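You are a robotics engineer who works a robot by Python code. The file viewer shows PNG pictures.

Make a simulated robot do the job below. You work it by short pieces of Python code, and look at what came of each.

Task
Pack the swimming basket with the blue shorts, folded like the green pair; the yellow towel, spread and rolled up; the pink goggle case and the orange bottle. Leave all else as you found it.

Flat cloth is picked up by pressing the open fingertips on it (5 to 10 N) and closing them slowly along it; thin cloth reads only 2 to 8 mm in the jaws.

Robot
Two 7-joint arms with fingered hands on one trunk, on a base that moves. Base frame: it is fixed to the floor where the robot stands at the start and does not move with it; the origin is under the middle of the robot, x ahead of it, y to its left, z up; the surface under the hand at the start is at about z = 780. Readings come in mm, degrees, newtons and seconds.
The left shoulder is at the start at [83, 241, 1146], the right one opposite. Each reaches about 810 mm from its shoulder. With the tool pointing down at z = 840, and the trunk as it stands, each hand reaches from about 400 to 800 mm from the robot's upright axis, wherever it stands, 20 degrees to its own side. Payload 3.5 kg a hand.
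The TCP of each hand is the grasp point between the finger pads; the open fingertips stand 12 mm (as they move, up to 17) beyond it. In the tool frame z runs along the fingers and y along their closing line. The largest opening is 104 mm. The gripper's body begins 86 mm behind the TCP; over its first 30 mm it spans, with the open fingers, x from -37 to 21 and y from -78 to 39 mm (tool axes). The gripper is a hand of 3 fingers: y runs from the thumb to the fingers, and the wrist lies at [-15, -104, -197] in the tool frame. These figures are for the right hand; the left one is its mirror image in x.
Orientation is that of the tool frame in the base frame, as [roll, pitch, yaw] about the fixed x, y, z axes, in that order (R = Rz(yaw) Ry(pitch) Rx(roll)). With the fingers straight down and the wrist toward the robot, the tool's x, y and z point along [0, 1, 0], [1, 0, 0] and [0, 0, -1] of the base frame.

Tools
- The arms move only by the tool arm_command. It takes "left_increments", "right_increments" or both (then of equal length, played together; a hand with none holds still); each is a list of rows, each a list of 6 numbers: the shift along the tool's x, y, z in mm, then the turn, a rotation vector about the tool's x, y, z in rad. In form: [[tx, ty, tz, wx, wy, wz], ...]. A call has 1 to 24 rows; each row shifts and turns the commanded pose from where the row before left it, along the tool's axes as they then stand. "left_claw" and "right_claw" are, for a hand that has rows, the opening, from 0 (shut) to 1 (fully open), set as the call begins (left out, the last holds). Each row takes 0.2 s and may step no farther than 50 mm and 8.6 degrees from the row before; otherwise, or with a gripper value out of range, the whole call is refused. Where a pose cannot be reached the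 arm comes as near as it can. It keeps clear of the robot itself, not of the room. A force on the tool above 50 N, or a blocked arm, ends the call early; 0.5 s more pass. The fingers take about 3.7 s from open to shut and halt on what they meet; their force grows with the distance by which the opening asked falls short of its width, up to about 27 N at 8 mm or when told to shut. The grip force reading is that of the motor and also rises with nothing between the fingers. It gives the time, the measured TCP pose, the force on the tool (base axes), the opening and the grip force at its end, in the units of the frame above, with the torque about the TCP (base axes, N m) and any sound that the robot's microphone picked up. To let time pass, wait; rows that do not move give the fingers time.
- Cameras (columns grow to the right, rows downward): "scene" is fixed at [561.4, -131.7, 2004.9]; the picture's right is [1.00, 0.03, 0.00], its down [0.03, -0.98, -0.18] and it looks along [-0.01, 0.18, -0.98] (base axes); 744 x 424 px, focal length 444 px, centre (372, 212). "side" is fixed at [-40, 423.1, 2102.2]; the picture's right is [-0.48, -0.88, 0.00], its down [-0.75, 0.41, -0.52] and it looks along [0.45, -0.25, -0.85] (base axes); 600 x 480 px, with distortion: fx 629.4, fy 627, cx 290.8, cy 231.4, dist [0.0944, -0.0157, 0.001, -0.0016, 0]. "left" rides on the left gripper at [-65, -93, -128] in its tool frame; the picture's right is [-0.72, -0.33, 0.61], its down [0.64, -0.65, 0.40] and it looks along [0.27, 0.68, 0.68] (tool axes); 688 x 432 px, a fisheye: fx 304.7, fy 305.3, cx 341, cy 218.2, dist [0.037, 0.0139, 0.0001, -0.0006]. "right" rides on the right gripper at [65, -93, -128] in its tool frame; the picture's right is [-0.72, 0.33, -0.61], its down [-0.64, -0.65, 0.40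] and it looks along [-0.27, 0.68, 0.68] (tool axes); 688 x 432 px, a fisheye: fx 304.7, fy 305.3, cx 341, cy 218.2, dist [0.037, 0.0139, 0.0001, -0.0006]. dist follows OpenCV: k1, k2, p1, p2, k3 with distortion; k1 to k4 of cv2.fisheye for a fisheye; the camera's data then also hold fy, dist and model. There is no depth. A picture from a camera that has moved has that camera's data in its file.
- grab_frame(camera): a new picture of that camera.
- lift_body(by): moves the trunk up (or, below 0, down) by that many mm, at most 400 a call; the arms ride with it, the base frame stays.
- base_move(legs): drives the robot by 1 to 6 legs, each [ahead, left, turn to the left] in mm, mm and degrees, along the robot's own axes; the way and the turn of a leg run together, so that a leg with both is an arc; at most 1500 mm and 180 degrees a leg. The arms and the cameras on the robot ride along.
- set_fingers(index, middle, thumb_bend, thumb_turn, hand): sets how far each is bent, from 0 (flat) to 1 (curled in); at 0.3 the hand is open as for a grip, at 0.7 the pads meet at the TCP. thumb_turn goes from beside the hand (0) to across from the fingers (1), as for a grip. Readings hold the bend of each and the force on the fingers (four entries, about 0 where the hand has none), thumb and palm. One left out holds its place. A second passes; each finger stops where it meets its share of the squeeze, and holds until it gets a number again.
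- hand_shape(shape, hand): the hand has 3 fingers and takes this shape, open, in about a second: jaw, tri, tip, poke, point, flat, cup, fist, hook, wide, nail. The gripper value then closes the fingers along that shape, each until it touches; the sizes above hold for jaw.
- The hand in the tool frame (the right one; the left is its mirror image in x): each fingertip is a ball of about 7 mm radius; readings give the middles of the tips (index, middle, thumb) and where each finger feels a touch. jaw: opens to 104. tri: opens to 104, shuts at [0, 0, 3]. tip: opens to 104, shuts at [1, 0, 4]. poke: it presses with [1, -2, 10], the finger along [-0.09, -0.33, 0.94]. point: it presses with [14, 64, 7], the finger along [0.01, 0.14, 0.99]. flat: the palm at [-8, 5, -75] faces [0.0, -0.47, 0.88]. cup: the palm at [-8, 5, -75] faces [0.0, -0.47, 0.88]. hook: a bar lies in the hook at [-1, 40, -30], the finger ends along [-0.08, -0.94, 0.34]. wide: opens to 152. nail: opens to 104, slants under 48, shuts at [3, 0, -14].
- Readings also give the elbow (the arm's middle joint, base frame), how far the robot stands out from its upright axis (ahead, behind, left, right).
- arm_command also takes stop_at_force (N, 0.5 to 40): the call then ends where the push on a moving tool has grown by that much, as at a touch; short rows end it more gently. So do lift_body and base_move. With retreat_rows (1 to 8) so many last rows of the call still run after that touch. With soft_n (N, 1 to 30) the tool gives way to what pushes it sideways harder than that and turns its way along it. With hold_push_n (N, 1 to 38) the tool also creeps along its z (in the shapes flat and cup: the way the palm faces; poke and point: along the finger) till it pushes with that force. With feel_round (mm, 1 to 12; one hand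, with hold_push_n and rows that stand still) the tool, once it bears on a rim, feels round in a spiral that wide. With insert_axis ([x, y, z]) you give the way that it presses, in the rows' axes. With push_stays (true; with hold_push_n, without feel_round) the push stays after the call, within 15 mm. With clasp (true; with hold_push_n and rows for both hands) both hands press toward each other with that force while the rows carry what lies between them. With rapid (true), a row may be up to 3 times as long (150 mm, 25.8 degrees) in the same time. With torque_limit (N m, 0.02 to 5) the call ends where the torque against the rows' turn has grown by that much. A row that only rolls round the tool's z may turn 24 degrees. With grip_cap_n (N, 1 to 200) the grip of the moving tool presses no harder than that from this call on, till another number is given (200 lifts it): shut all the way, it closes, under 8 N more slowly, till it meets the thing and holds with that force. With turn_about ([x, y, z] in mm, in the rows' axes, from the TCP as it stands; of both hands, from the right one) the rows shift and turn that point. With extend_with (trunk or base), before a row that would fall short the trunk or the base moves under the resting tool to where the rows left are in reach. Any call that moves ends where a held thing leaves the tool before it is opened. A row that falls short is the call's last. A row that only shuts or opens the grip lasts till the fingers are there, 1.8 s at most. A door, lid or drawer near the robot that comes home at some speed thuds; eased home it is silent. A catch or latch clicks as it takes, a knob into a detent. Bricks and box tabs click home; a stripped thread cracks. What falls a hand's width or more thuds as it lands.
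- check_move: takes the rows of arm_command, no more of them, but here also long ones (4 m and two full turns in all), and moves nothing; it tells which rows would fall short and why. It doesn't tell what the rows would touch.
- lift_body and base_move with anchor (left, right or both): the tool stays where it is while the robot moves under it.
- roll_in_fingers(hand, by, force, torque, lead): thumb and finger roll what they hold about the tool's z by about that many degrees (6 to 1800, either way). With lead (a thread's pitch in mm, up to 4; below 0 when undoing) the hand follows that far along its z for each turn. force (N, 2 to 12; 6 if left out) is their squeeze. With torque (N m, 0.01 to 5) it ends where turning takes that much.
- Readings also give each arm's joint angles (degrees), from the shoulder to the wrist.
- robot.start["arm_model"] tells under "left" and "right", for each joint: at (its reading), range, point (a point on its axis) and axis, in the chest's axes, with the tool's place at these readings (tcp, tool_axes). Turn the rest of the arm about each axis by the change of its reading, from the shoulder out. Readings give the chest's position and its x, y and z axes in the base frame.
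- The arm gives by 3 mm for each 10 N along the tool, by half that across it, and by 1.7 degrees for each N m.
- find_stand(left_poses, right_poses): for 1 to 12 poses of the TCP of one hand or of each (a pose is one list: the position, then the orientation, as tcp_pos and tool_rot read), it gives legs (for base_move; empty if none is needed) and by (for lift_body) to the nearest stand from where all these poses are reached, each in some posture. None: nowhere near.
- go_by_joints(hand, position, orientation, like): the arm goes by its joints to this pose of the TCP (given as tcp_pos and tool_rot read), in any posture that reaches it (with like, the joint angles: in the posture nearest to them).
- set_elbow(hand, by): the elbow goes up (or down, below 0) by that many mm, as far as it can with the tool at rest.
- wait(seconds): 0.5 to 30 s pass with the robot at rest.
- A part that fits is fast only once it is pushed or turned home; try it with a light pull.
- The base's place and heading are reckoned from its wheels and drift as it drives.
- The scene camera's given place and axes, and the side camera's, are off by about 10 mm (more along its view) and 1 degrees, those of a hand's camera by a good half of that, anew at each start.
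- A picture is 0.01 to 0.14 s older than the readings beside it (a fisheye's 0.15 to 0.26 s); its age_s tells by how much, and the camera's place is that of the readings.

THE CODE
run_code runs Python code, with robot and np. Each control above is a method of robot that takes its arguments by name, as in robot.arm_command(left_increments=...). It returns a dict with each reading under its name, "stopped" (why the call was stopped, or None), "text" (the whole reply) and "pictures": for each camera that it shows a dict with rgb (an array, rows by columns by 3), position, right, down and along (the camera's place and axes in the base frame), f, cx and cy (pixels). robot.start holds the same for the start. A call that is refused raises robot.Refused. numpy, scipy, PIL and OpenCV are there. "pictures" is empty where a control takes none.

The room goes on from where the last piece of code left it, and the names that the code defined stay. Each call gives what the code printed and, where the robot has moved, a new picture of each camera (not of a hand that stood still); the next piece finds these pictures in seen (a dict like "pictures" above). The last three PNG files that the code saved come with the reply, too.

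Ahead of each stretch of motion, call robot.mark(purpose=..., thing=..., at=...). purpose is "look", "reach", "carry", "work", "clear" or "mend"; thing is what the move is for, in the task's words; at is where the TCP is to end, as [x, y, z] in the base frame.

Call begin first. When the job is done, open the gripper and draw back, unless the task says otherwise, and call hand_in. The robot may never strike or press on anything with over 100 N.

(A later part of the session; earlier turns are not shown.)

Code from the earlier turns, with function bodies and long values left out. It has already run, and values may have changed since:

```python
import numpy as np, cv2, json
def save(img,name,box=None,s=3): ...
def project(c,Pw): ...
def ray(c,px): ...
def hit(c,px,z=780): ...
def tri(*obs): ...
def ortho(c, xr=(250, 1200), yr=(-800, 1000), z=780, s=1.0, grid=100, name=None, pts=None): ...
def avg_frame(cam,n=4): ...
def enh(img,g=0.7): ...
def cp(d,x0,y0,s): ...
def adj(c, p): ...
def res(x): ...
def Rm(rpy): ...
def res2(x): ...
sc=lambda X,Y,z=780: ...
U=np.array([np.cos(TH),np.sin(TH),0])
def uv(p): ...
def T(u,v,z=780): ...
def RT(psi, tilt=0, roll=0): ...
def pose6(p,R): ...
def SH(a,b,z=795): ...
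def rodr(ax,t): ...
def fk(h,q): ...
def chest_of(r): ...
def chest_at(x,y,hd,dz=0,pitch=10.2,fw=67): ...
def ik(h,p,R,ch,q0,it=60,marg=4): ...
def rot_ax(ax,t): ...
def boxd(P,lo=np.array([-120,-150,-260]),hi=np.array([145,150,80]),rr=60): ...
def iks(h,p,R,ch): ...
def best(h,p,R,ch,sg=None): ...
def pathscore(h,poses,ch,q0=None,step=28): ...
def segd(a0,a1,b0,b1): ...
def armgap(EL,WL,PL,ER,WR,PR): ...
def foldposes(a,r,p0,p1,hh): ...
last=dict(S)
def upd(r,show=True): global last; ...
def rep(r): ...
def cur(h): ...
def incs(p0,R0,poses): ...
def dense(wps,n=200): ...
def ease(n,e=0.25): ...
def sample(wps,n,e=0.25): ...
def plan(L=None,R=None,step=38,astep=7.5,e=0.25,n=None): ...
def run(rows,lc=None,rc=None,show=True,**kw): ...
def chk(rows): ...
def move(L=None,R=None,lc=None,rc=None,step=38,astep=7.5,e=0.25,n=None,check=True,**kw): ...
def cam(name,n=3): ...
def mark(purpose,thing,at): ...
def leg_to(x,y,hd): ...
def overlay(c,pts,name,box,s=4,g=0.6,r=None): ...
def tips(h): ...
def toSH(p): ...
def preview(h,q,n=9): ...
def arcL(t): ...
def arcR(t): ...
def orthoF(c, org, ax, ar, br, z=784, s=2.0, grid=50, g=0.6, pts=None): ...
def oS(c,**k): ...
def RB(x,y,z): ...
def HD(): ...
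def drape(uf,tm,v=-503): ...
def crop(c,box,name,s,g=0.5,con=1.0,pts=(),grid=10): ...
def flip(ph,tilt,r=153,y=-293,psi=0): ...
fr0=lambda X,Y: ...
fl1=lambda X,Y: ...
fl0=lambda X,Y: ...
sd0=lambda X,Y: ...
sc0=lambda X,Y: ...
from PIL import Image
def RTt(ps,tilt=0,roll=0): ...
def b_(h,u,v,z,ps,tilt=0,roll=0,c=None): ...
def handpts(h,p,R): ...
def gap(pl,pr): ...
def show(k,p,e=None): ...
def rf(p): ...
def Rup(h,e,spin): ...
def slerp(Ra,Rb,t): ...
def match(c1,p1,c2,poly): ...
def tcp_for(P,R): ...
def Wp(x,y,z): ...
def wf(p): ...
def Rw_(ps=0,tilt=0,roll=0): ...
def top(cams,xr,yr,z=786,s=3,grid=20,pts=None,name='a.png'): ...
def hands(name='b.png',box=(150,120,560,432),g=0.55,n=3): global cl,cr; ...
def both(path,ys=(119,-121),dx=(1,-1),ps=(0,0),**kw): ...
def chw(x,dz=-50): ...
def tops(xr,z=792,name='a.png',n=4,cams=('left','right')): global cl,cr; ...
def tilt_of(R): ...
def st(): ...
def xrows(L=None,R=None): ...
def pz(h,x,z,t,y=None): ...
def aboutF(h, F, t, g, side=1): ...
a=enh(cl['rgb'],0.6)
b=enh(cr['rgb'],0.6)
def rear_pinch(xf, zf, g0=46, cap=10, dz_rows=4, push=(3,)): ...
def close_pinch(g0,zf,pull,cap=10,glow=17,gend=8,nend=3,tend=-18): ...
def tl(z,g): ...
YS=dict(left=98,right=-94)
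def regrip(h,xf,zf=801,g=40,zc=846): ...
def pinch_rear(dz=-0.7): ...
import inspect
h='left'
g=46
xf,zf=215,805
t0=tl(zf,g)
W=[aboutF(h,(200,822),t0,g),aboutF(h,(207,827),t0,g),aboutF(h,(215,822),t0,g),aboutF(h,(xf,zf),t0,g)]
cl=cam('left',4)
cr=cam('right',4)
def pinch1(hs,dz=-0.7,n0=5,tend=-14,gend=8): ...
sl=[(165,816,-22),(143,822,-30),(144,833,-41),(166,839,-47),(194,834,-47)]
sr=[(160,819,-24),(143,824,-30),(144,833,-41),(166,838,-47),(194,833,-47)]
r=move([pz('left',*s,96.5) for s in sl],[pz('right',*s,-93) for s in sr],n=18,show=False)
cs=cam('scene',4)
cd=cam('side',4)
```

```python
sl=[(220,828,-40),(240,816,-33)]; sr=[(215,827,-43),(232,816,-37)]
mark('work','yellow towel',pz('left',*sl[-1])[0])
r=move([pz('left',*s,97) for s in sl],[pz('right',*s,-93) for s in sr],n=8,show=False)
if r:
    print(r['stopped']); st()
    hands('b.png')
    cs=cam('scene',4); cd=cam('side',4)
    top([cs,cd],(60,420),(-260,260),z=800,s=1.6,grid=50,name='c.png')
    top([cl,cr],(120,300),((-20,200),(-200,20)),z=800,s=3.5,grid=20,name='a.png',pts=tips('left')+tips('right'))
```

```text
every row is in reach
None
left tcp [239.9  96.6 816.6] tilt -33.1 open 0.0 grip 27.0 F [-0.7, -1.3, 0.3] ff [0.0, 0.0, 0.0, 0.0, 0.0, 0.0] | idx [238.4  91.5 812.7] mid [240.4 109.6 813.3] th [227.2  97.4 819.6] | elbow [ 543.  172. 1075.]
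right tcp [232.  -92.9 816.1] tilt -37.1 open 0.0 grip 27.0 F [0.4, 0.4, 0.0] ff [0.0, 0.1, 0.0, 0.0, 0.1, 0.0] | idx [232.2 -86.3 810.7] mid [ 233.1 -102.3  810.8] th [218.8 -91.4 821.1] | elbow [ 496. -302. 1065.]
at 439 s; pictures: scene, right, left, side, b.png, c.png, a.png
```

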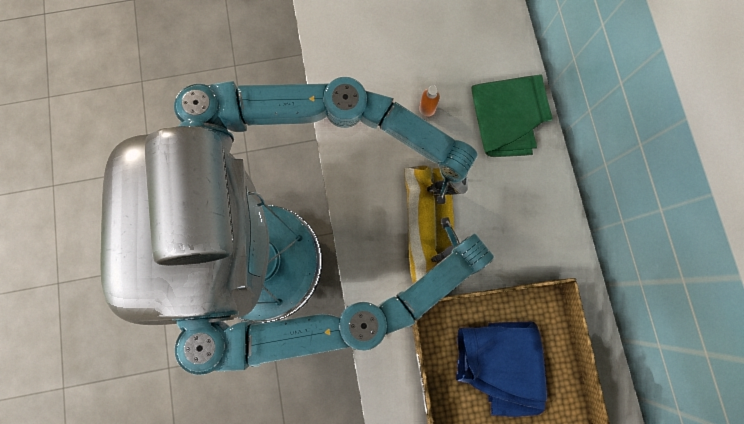

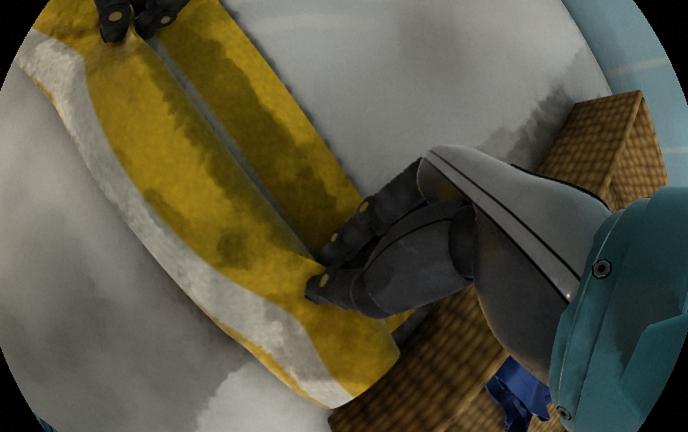

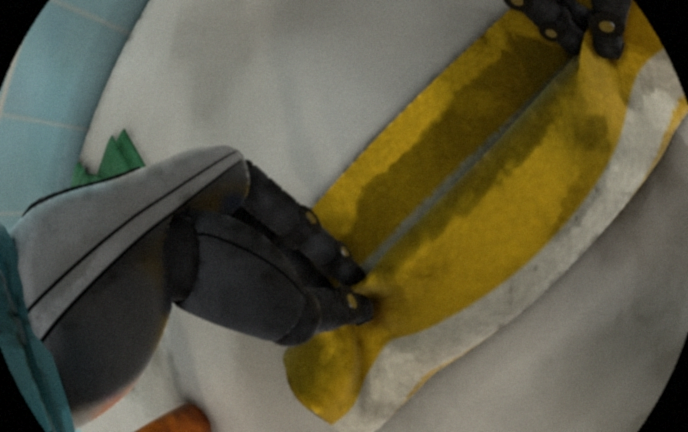

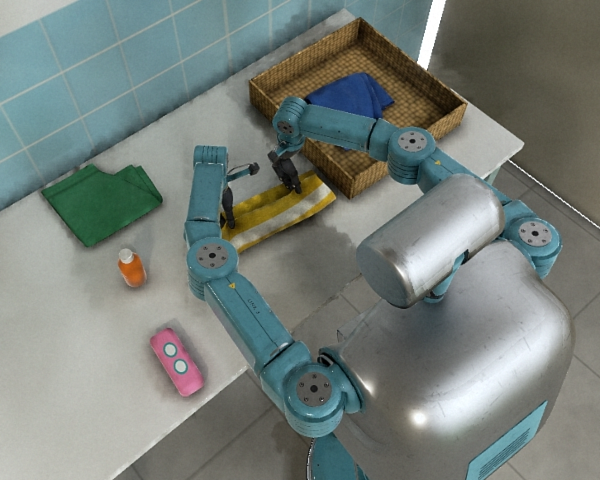

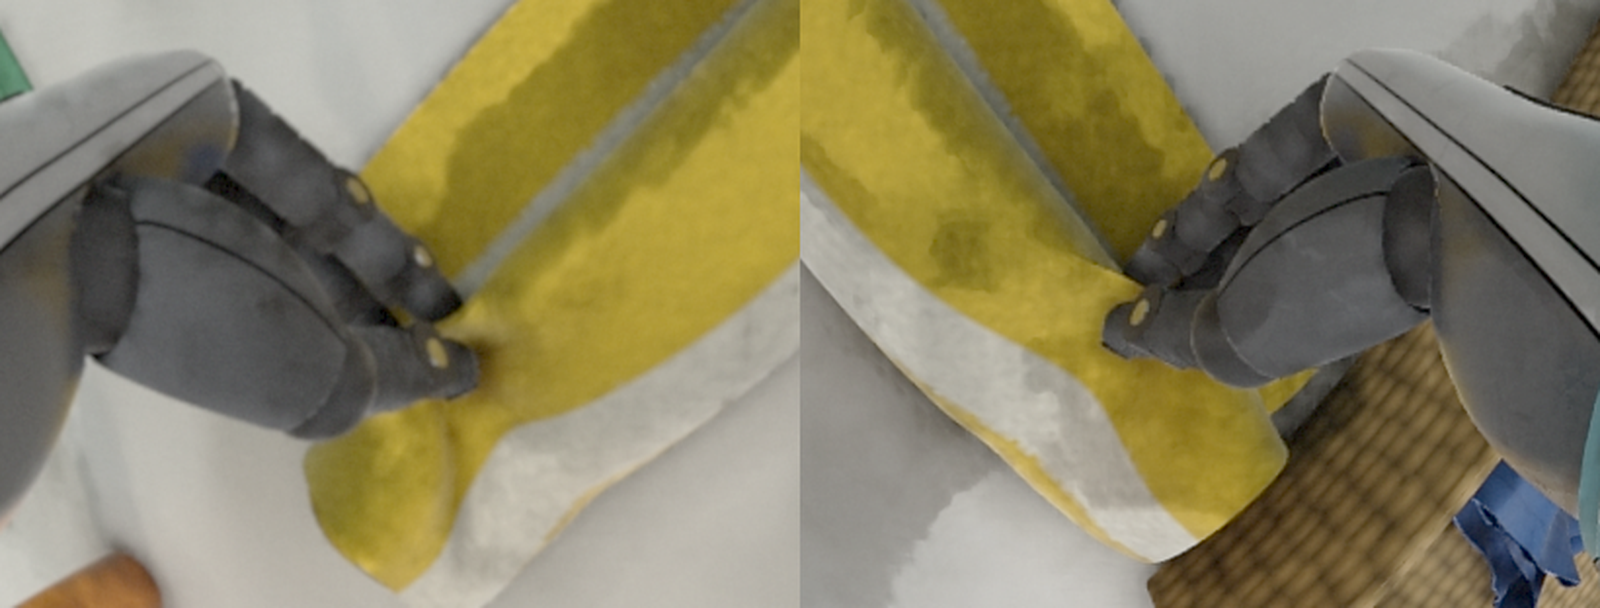

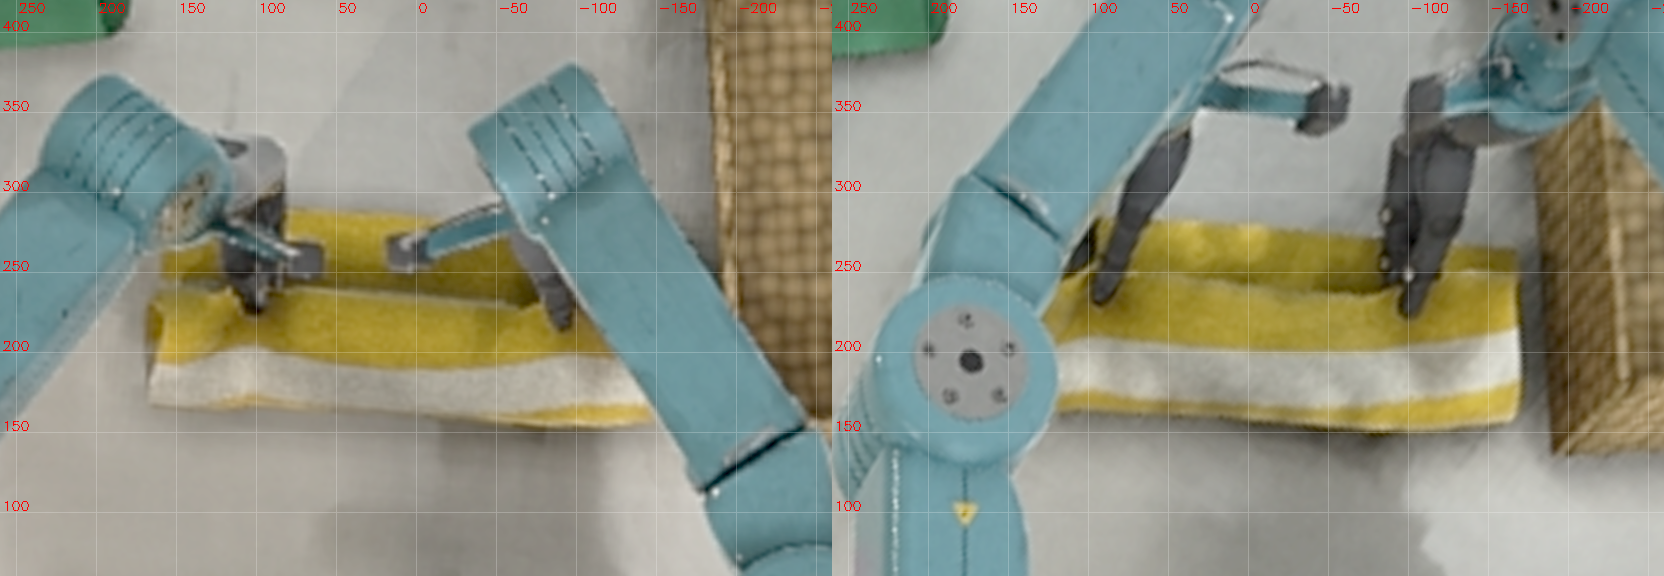

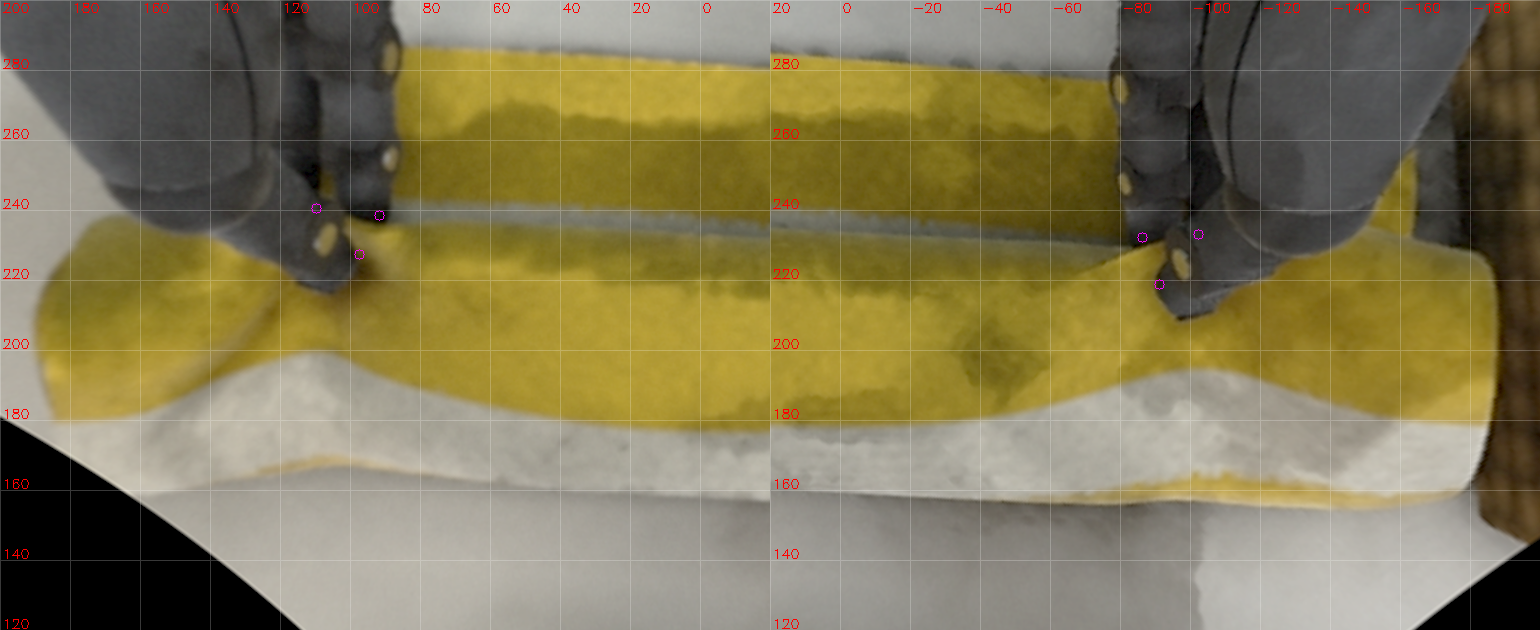

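```python
regrip('right',193,811,g=46,zc=852)
hands('b.png')
cs=cam('scene',4); cd=cam('side',4)
top([cs,cd],(100,400),(-260,260),z=800,s=1.6,grid=50,name='c.png')
```

```text
right open 46.6
every row is in reach
None
left tcp [239.8  96.7 816.4] tilt -33.1 open 0.0 grip 27.3 F [-0.7, -1.8, 0.3] ff [0.0, 0.0, 0.0, 0.0, 0.0, 0.0] | idx [238.2  91.6 812.5] mid [240.2 109.8 813.1] th [227.   97.6 819.4] | elbow [ 544.  173. 1075.]
right tcp [163.5 -94.1 805.8] tilt 20.3 open 46.8 grip 0.0 F [-0.8, 0.2, 2.9] ff [0.1, 0.0, 0.0, 0.0, 0.0, 0.0] | idx [192.1 -83.5 812.6] mid [ 194.6 -100.4  813.4] th [136.  -98.3 792. ] | elbow [ 430. -467. 1036.]
at 445 s; pictures: scene, right, side, b.png, c.png
```

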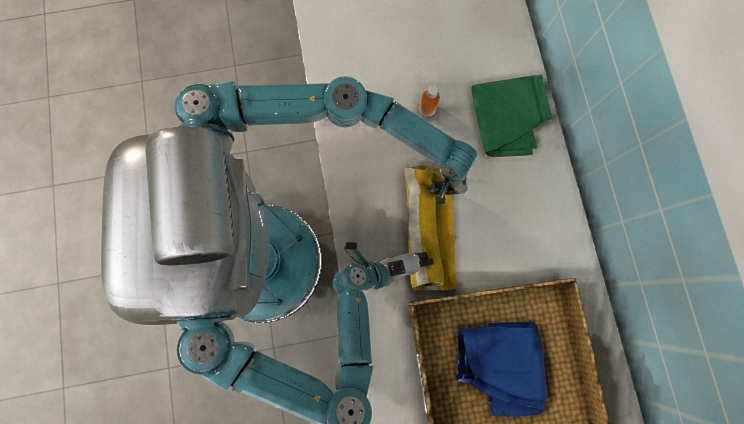

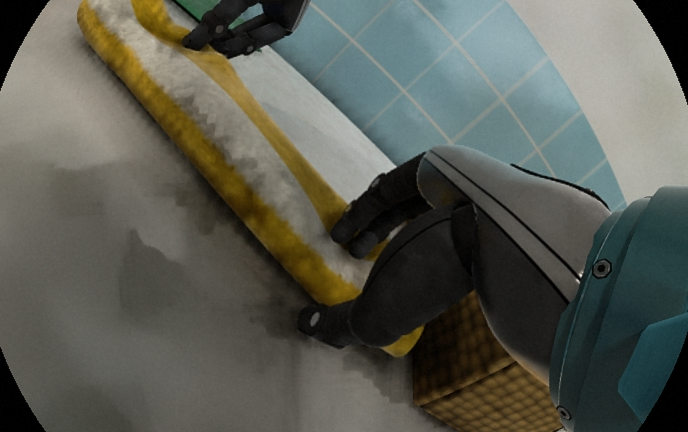

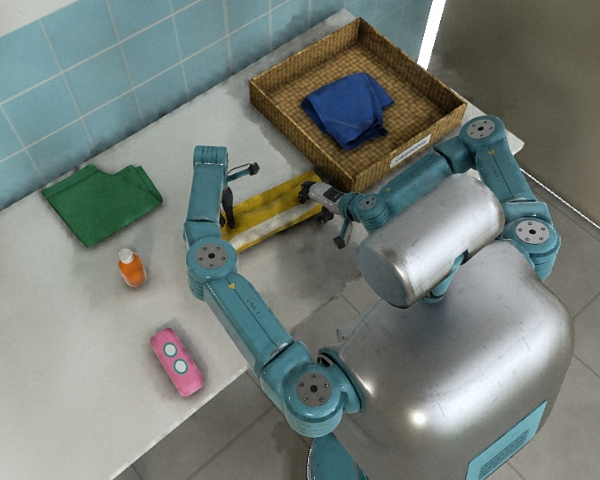

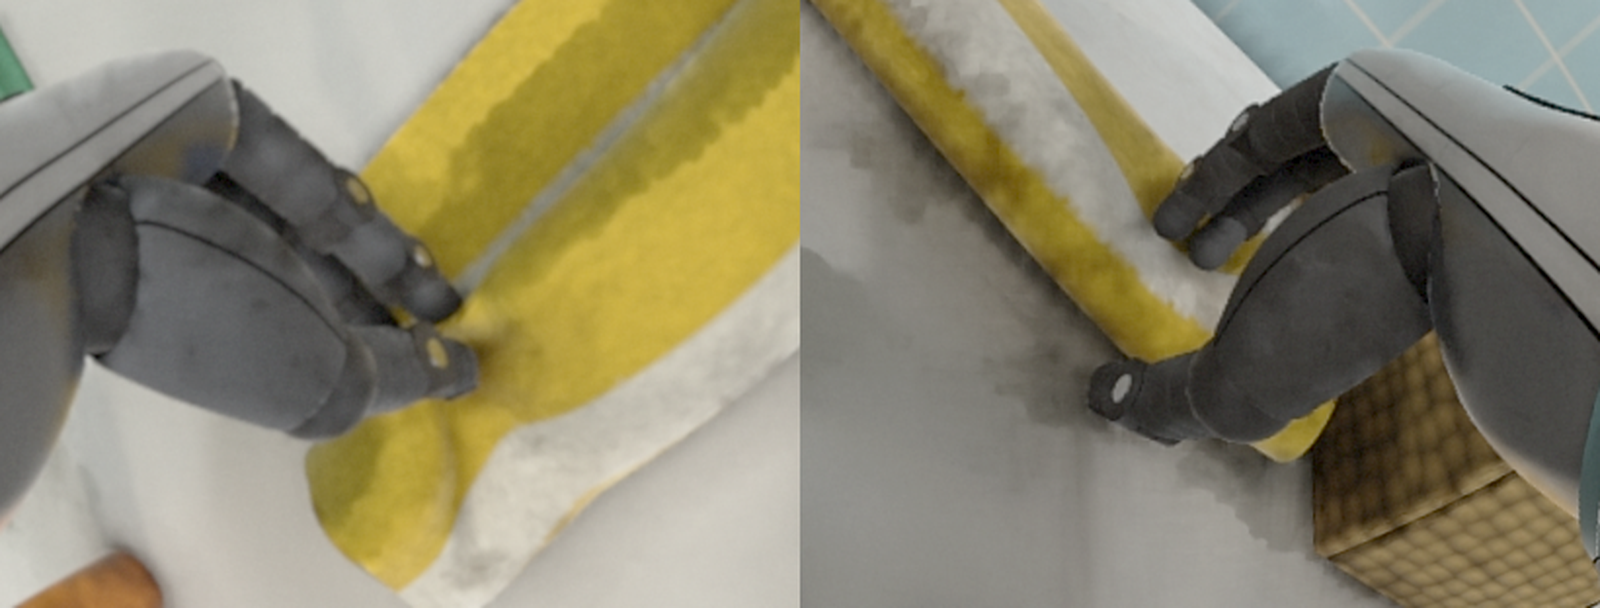

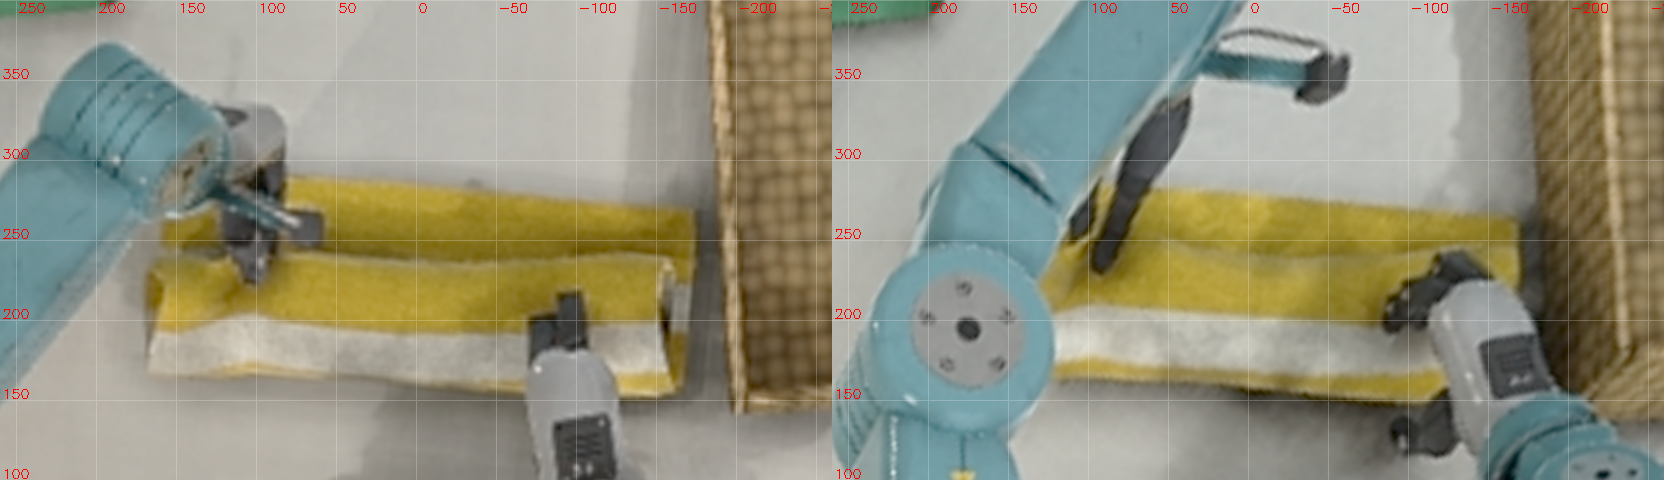

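```python
regrip('left',204,808.5,g=46,zc=854)
hands('b.png')
cs=cam('scene',4); cd=cam('side',4)
top([cs,cd],(100,400),(-260,260),z=800,s=1.6,grid=50,name='c.png')
```

```text
left open 46.2
every row is in reach
None
left tcp [174.9  97.6 805. ] tilt 18.0 open 46.6 grip 0.1 F [-1.6, 0.9, 5.1] ff [0.0, 0.0, 0.1, 0.0, 0.0, 0.0] | idx [204.1  87.1 809.8] mid [205.4 104.4 810. ] th [146.4 101.6 792.7] | elbow [ 515.  321. 1058.]
right tcp [163.4 -93.6 805.8] tilt 20.3 open 45.6 grip 0.1 F [-1.0, 0.0, 2.7] ff [0.2, 0.0, 0.0, 0.0, 0.1, 0.1] | idx [192.  -83.1 812.6] mid [194.1 -99.9 812.3] th [135.9 -97.9 792. ] | elbow [ 430. -467. 1036.]
at 450 s; pictures: scene, left, side, b.png, c.png
```

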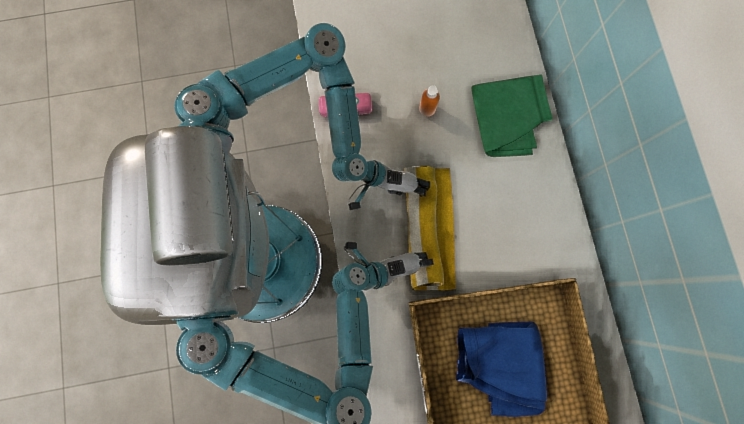

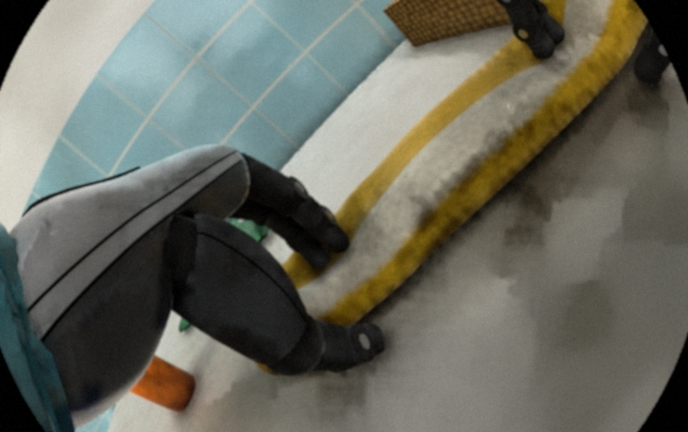

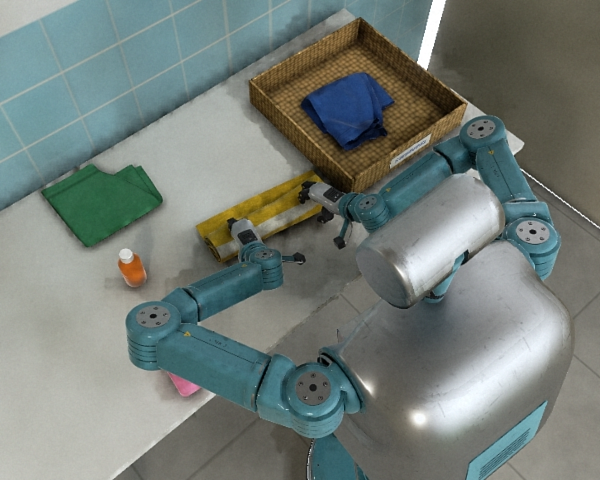

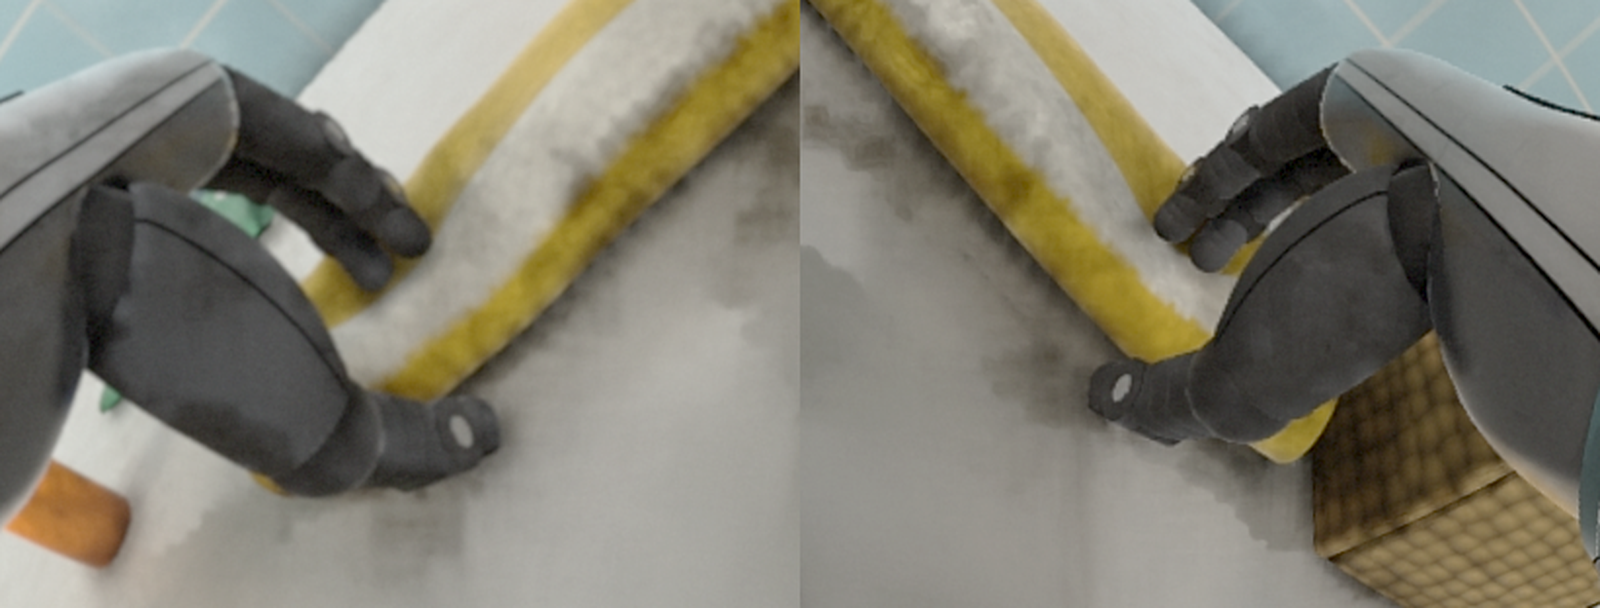

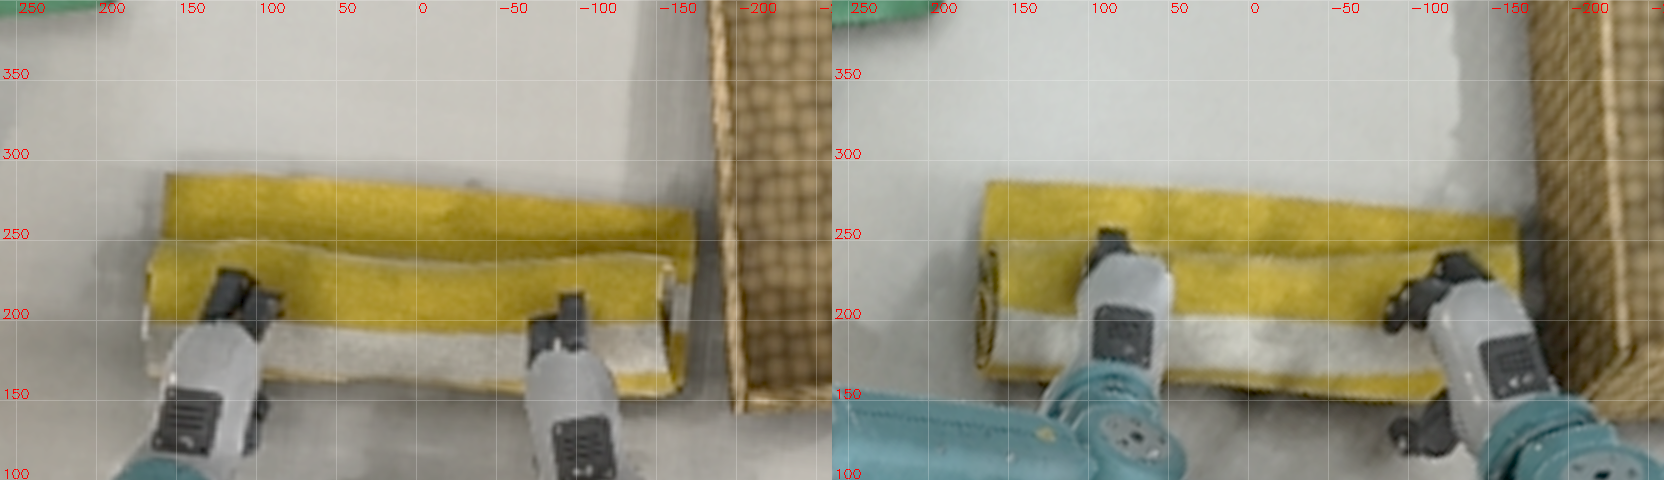

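```python
def pinch2(dzs,n0=5,tend=-12,gend=9):
    W={}
    for h,dz in dzs.items():
        F=wf((tips(h)[0]+tips(h)[1])/2)[[0,2]]
        g=last[h+'_opening']; zf=F[1]+dz; seq=[]
        for i in range(n0): g-=5.6; seq.append((g,min(tl(zf,g),tilt_of(cur(h)[1])+3*(i+1)),0))
        t=seq[-1][1]
        for i in range(8):
            g=max(g-5.6,gend); t=max(t-(4 if i==0 else 7.5),tend); seq.append((g,t,0.2*i))
        W[h]=[aboutF(h,(F[0],zf+d),t,g) for g,t,d in seq]
    rows=xrows(W.get('left'),W.get('right'))
    mark('work','yellow towel',W['left'][-1][0])
    if chk(rows): r=run(rows,0,0,show=False); print(r['stopped'])
    st()
    for h in YS:
        t=tips(h); print(h,np.linalg.norm((t[0]+t[1])/2-t[2]))
pinch2(dict(left=-0.7,right=-2.3))
hands('b.png')
```

```text
every row is in reach
None
left tcp [195.3  98.1 816.7] tilt -12.0 open 5.8 grip 27.6 F [0.7, -2.1, 3.4] ff [0.0, 0.1, 0.0, 0.0, 0.0, 0.1] | idx [200.9  90.8 811.2] mid [204.9 108.2 811. ] th [180.5  99.7 817. ] | elbow [ 533.  280. 1105.]
right tcp [184.1 -94.2 818.1] tilt -11.7 open 3.6 grip 26.8 F [1.1, 2.0, 3.3] ff [0.1, 0.0, 0.0, 0.0, 0.0, 0.0] | idx [186.9 -83.3 814.9] mid [ 191.2 -104.2  813.7] th [170.5 -92.7 817.4] | elbow [ 460. -430. 1091.]
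left 23.11152309996026
right 18.850530496513887
at 454 s; pictures: scene, right, left, side, b.png
```

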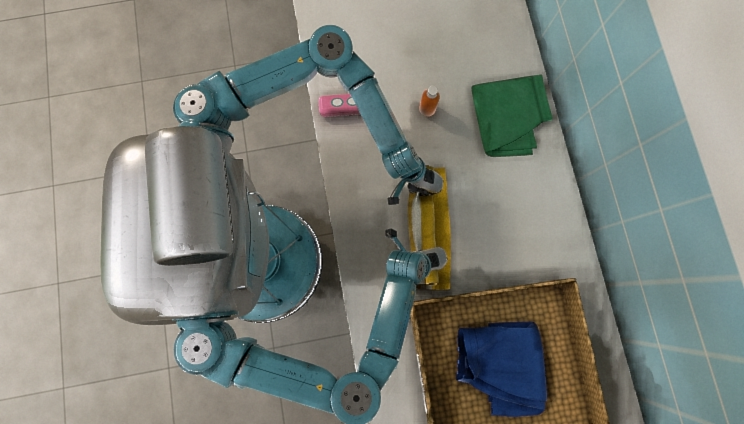

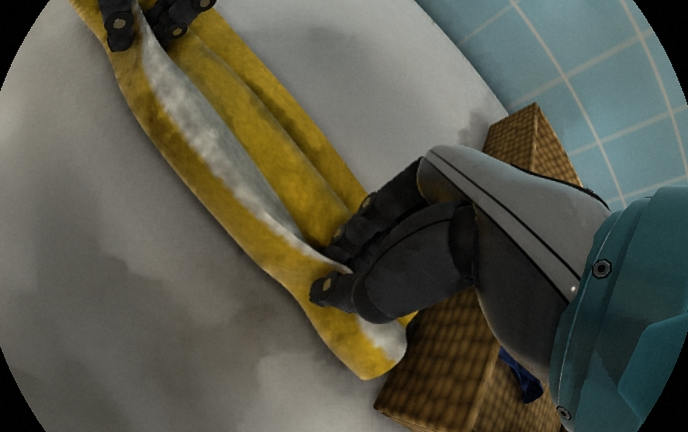

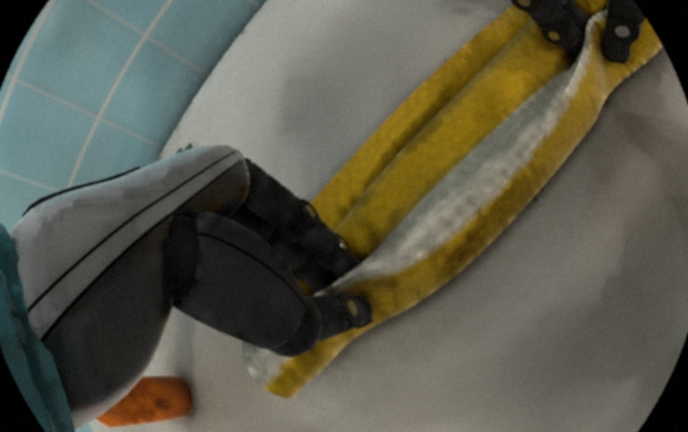

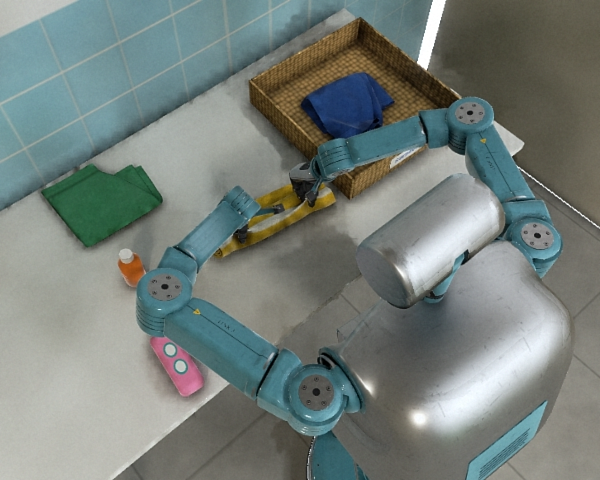

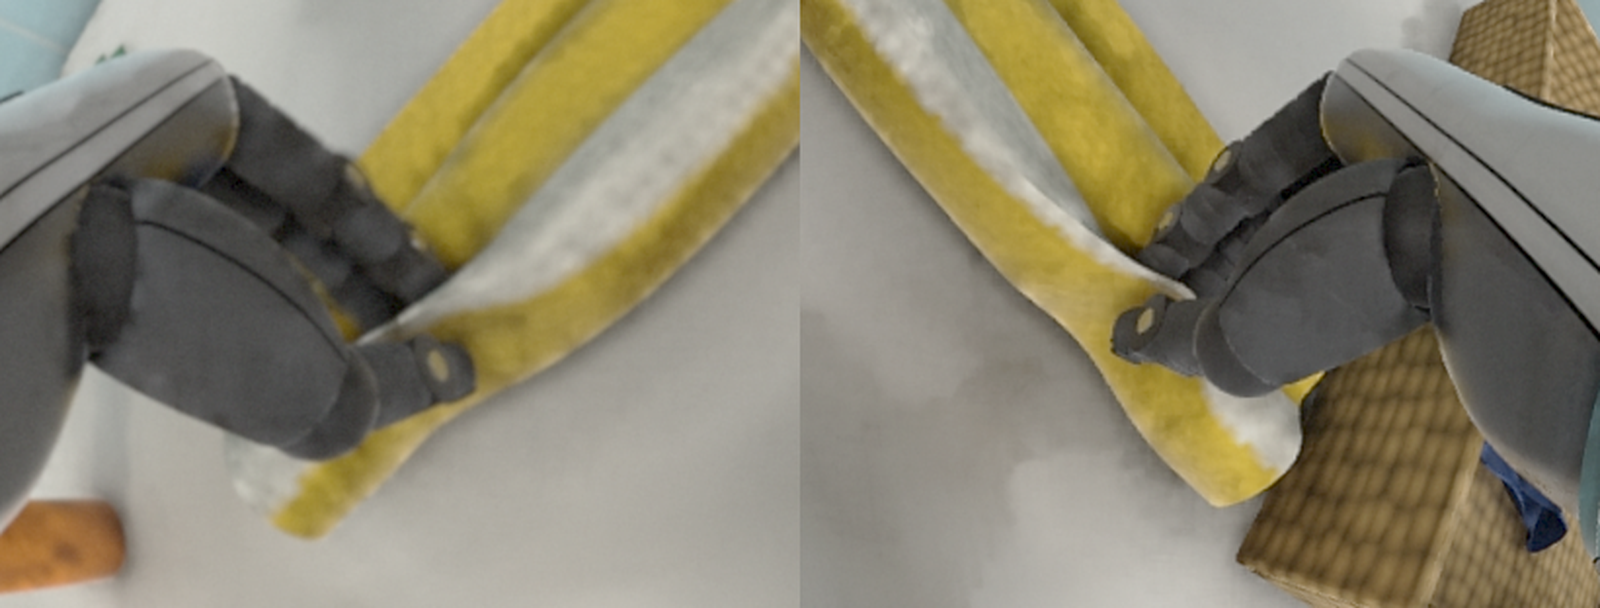

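```python
cs=cam('scene',6); cd=cam('side',6)
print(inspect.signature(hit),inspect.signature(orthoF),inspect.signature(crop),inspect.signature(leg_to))
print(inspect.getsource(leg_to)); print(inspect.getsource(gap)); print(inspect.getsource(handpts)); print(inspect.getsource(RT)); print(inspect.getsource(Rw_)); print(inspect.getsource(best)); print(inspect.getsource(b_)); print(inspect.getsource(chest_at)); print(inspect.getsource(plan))
for px in [(523,168),(598,228),(437,10),(424,62)]:
    print(px,uv(hit(cd,px[0],px[1],0)) if True else None)
O0=T(0,0,0)
a=orthoF(cs,O0,U,(560,1100),(-740,-240),z=800,s=1.6,grid=50)
b=orthoF(cd,O0,U,(560,1100),(-740,-240),z=800,s=1.6,grid=50)
Image.fromarray(np.hstack([a,b])).save('a.png')
crop(cd,(360,0,600,300),'b.png',3)
print({k:last[k] for k in last if 'stand' in k or 'base' in k or 'chest' in k or 'out' in k})
```

```text
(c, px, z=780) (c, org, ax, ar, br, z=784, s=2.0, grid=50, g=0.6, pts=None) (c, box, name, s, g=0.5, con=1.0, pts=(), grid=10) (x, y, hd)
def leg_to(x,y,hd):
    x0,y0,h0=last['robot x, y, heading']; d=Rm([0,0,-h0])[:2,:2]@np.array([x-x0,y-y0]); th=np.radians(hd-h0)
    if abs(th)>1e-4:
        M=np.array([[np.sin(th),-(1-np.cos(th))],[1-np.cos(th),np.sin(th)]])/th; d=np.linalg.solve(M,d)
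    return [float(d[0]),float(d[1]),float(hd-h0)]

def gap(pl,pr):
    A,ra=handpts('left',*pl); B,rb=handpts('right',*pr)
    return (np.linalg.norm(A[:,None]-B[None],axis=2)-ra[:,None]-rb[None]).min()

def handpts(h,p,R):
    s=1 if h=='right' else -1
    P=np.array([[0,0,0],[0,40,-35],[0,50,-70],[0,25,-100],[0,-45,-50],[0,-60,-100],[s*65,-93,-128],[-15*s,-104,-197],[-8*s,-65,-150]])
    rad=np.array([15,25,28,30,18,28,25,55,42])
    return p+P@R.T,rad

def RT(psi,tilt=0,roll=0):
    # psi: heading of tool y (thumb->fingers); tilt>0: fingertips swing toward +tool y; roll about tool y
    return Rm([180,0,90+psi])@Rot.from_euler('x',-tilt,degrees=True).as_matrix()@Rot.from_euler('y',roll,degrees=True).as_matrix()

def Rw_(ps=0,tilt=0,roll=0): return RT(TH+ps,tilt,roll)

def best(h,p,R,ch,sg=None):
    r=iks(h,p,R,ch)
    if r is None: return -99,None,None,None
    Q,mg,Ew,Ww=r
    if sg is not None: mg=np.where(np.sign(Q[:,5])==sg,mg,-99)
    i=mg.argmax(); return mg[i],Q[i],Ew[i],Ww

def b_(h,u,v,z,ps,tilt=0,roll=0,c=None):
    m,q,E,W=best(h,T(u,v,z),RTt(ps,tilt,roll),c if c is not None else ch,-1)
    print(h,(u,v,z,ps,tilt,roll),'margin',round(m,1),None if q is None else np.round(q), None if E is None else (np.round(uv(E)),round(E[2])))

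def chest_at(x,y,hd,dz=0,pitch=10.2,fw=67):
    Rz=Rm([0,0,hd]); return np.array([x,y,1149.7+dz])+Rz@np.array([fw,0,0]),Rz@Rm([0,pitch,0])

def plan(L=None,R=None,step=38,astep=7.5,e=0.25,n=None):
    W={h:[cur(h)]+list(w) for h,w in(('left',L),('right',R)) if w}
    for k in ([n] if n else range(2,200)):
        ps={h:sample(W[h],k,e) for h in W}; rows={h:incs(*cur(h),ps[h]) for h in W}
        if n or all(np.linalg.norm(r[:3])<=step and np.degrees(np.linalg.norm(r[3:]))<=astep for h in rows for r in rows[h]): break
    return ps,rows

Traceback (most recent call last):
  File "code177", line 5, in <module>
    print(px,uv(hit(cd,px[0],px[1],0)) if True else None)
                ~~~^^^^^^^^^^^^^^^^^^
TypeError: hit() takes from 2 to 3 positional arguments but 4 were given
at 454 s; pictures: none, as the robot has not moved
```

```python
for px in [(523,168),(598,228),(437,10),(424,62)]:
    print(px,uv(hit(cd,px,0)))
O0=T(0,0,0)
a=orthoF(cs,O0,U,(560,1100),(-740,-240),z=800,s=1.6,grid=50)
b=orthoF(cd,O0,U,(560,1100),(-740,-240),z=800,s=1.6,grid=50)
Image.fromarray(np.hstack([a,b])).save('a.png')
crop(cd,(360,0,600,300),'b.png',3,grid=20)
print([k for k in last.keys()])
print(last['text'])
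```

```text
(523, 168) [  609.5 -1355.7     0. ]
(598, 228) [  240.5 -1340.2     0. ]
(437, 10) [ 1496.1 -1800.7     0. ]
(424, 62) [ 1294.5 -1495.9     0. ]
['stopped', 'text', 't', 'left_tcp_pos', 'left_tool_rot', 'left_ft_force', 'left_moment', 'left_opening', 'left_finger_force', 'left_shape', 'left_bend', 'left_finger forces', 'left_fingertips', 'left_joint angles', 'left_elbow', 'right_tcp_pos', 'right_tool_rot', 'right_ft_force', 'right_moment', 'right_opening', 'right_finger_force', 'right_shape', 'right_bend', 'right_finger forces', 'right_fingertips', 'right_joint angles', 'right_elbow', 'trunk travel left (down, up)', 'robot x, y, heading', 'stands out', 'chest position', 'chest axes', 'pictures', 'arm_model', "left joints allow a turn about the tool's z of", "right joints allow a turn about the tool's z of", 'left_mean force', 'right_mean force', 'right_touch', 'stopped in row 13 (left hand)']
t: 453.3
left_tcp_pos: [683.6, 155.2, 816.7]
left_tool_rot: [-168.0, -0.1, 88.8]
left_ft_force: [0.7, -2.1, 3.4]
left_moment: [-0.03, -0.26, 0.04]
left_opening: 5.8
left_finger_force: 27.6
left_shape: jaw
left_bend: [0.7, 0.69, 0.64, 1.0]
left_finger forces: [0.0, 0.1, 0.0, 0.0, 0.0, 0.1]
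left_fingertips: [[-6.5, 7.5, 4.0], [11.3, 9.1, 3.9], [-0.5, -14.6, 2.8]]
left_joint angles: [106.6, 27.1, -107.1, 93.8, 68.3, -62.6, 66.8]
left_elbow: [461.0, 387.0, 1105.0]
right_tcp_pos: [694.7, -37.2, 818.1]
right_tool_rot: [-168.3, 0.0, 104.4]
right_ft_force: [1.1, 2.0, 3.3]
right_moment: [0.12, -0.06, 0.04]
right_opening: 3.6
right_finger_force: 26.8
right_shape: jaw
right_bend: [0.71, 0.7, 0.66, 1.0]
right_finger forces: [0.1, 0.0, 0.0, 0.0, 0.0, 0.0]
right_fingertips: [[10.5, 4.9, 2.3], [-10.8, 6.5, 3.1], [3.4, -12.8, 3.4]]
right_joint angles: [103.1, 28.9, -102.0, 97.2, 64.5, -67.1, 68.2]
right_elbow: [541.0, -323.0, 1091.0]
left joints allow a turn about the tool's z of: [100.0, -100.0]
right joints allow a turn about the tool's z of: [110.0, -110.0]
trunk travel left (down, up): [-195.0, 559.0]
robot x, y, heading: [121.7, -10.6, 6.7]
stands out: [640.0, 240.0, 420.0, 430.0]
chest position: [203.5, 1.0, 1101.2]
chest axes: [[0.9674, 0.1142, -0.2262], [-0.1172, 0.9931, -0.0001], [0.2247, 0.0266, 0.9741]]
at 454 s; pictures: a.png, b.png
```

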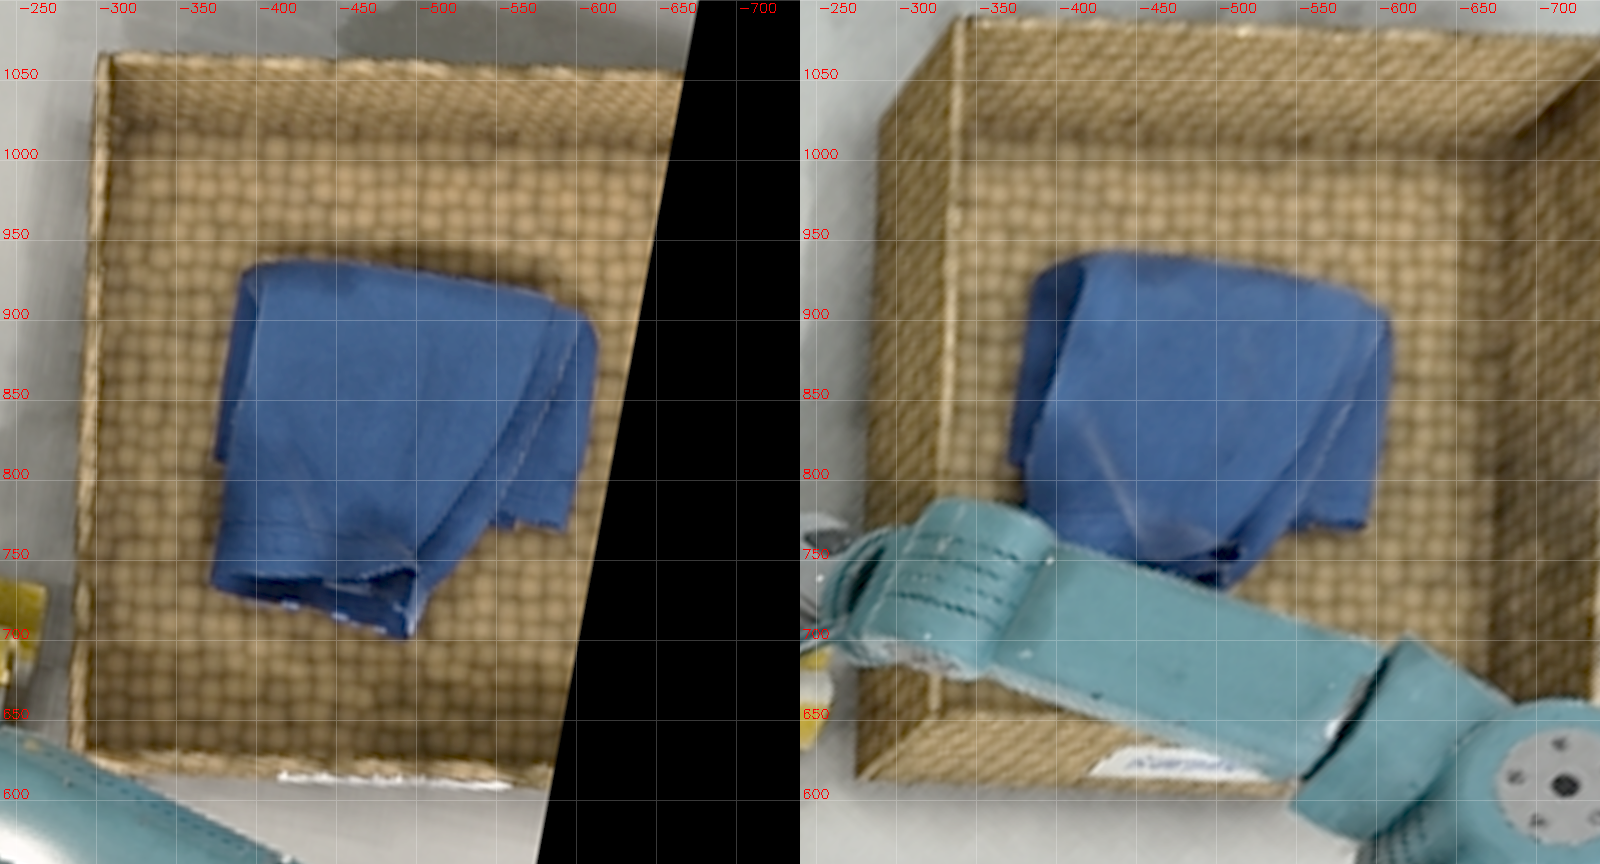

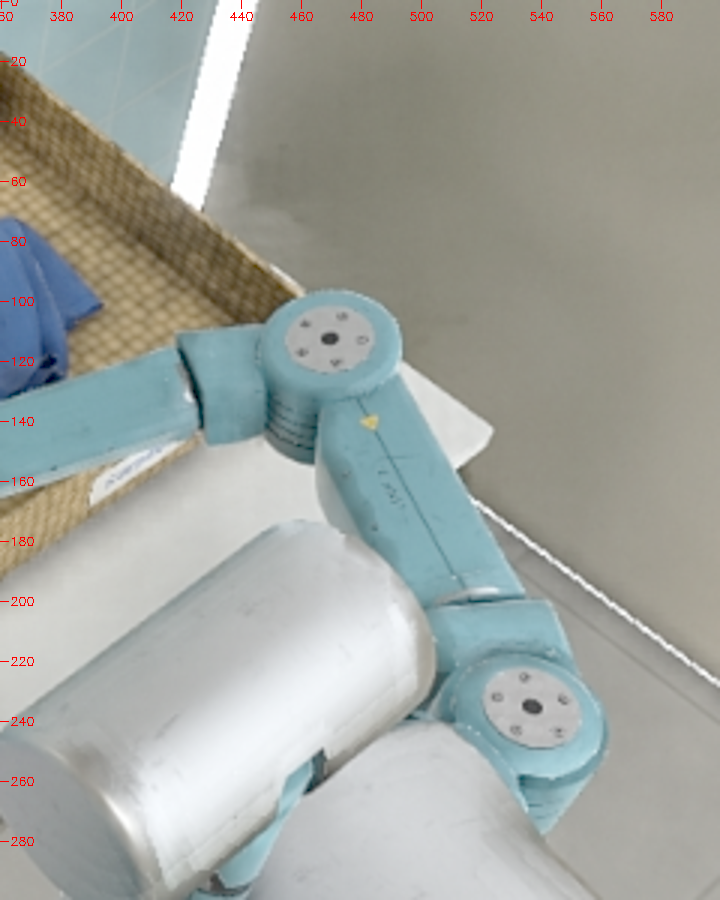

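```python
sl=[(200,840,-16),(208,890,-20),(205,1005,-20)]
sr=[(194,840,-16),(208,890,-20),(205,1005,-20)]
mark('carry','yellow towel',T(690,-386,823))
r=move([pz('left',*s,98) for s in sl],[pz('right',*s,-94) for s in sr],n=18,show=False)
if r:
    print(r['stopped']); st()
    hands('b.png',box=(100,0,688,432))
    cs=cam('scene',4); cd=cam('side',4)
    crop(cd,(150,60,400,260),'a.png',5,grid=20)
```

```text
every row is in reach
None
left tcp [ 205.1   98.4 1002.9] tilt -20.1 open 0.0 grip 27.5 F [0.4, -1.8, -1.4] ff [0.1, 0.0, 0.1, 0.0, 0.0, 0.1] | idx [206.9  92.3 996.9] mid [210.3 104.7 997.5] th [ 188.8   98.3 1004.7] | elbow [ 524.  255. 1190.]
right tcp [ 206.1  -93.6 1002.8] tilt -20.4 open 1.0 grip 27.1 F [0.1, 0.9, -0.8] ff [0.0, 0.1, 0.0, 0.0, 0.1, 0.1] | idx [211.  -87.8 997.3] mid [ 211.5 -104.   998.5] th [ 192.9  -95.1 1003.4] | elbow [ 467. -394. 1174.]
at 460 s; pictures: scene, right, left, side, b.png, a.png
```

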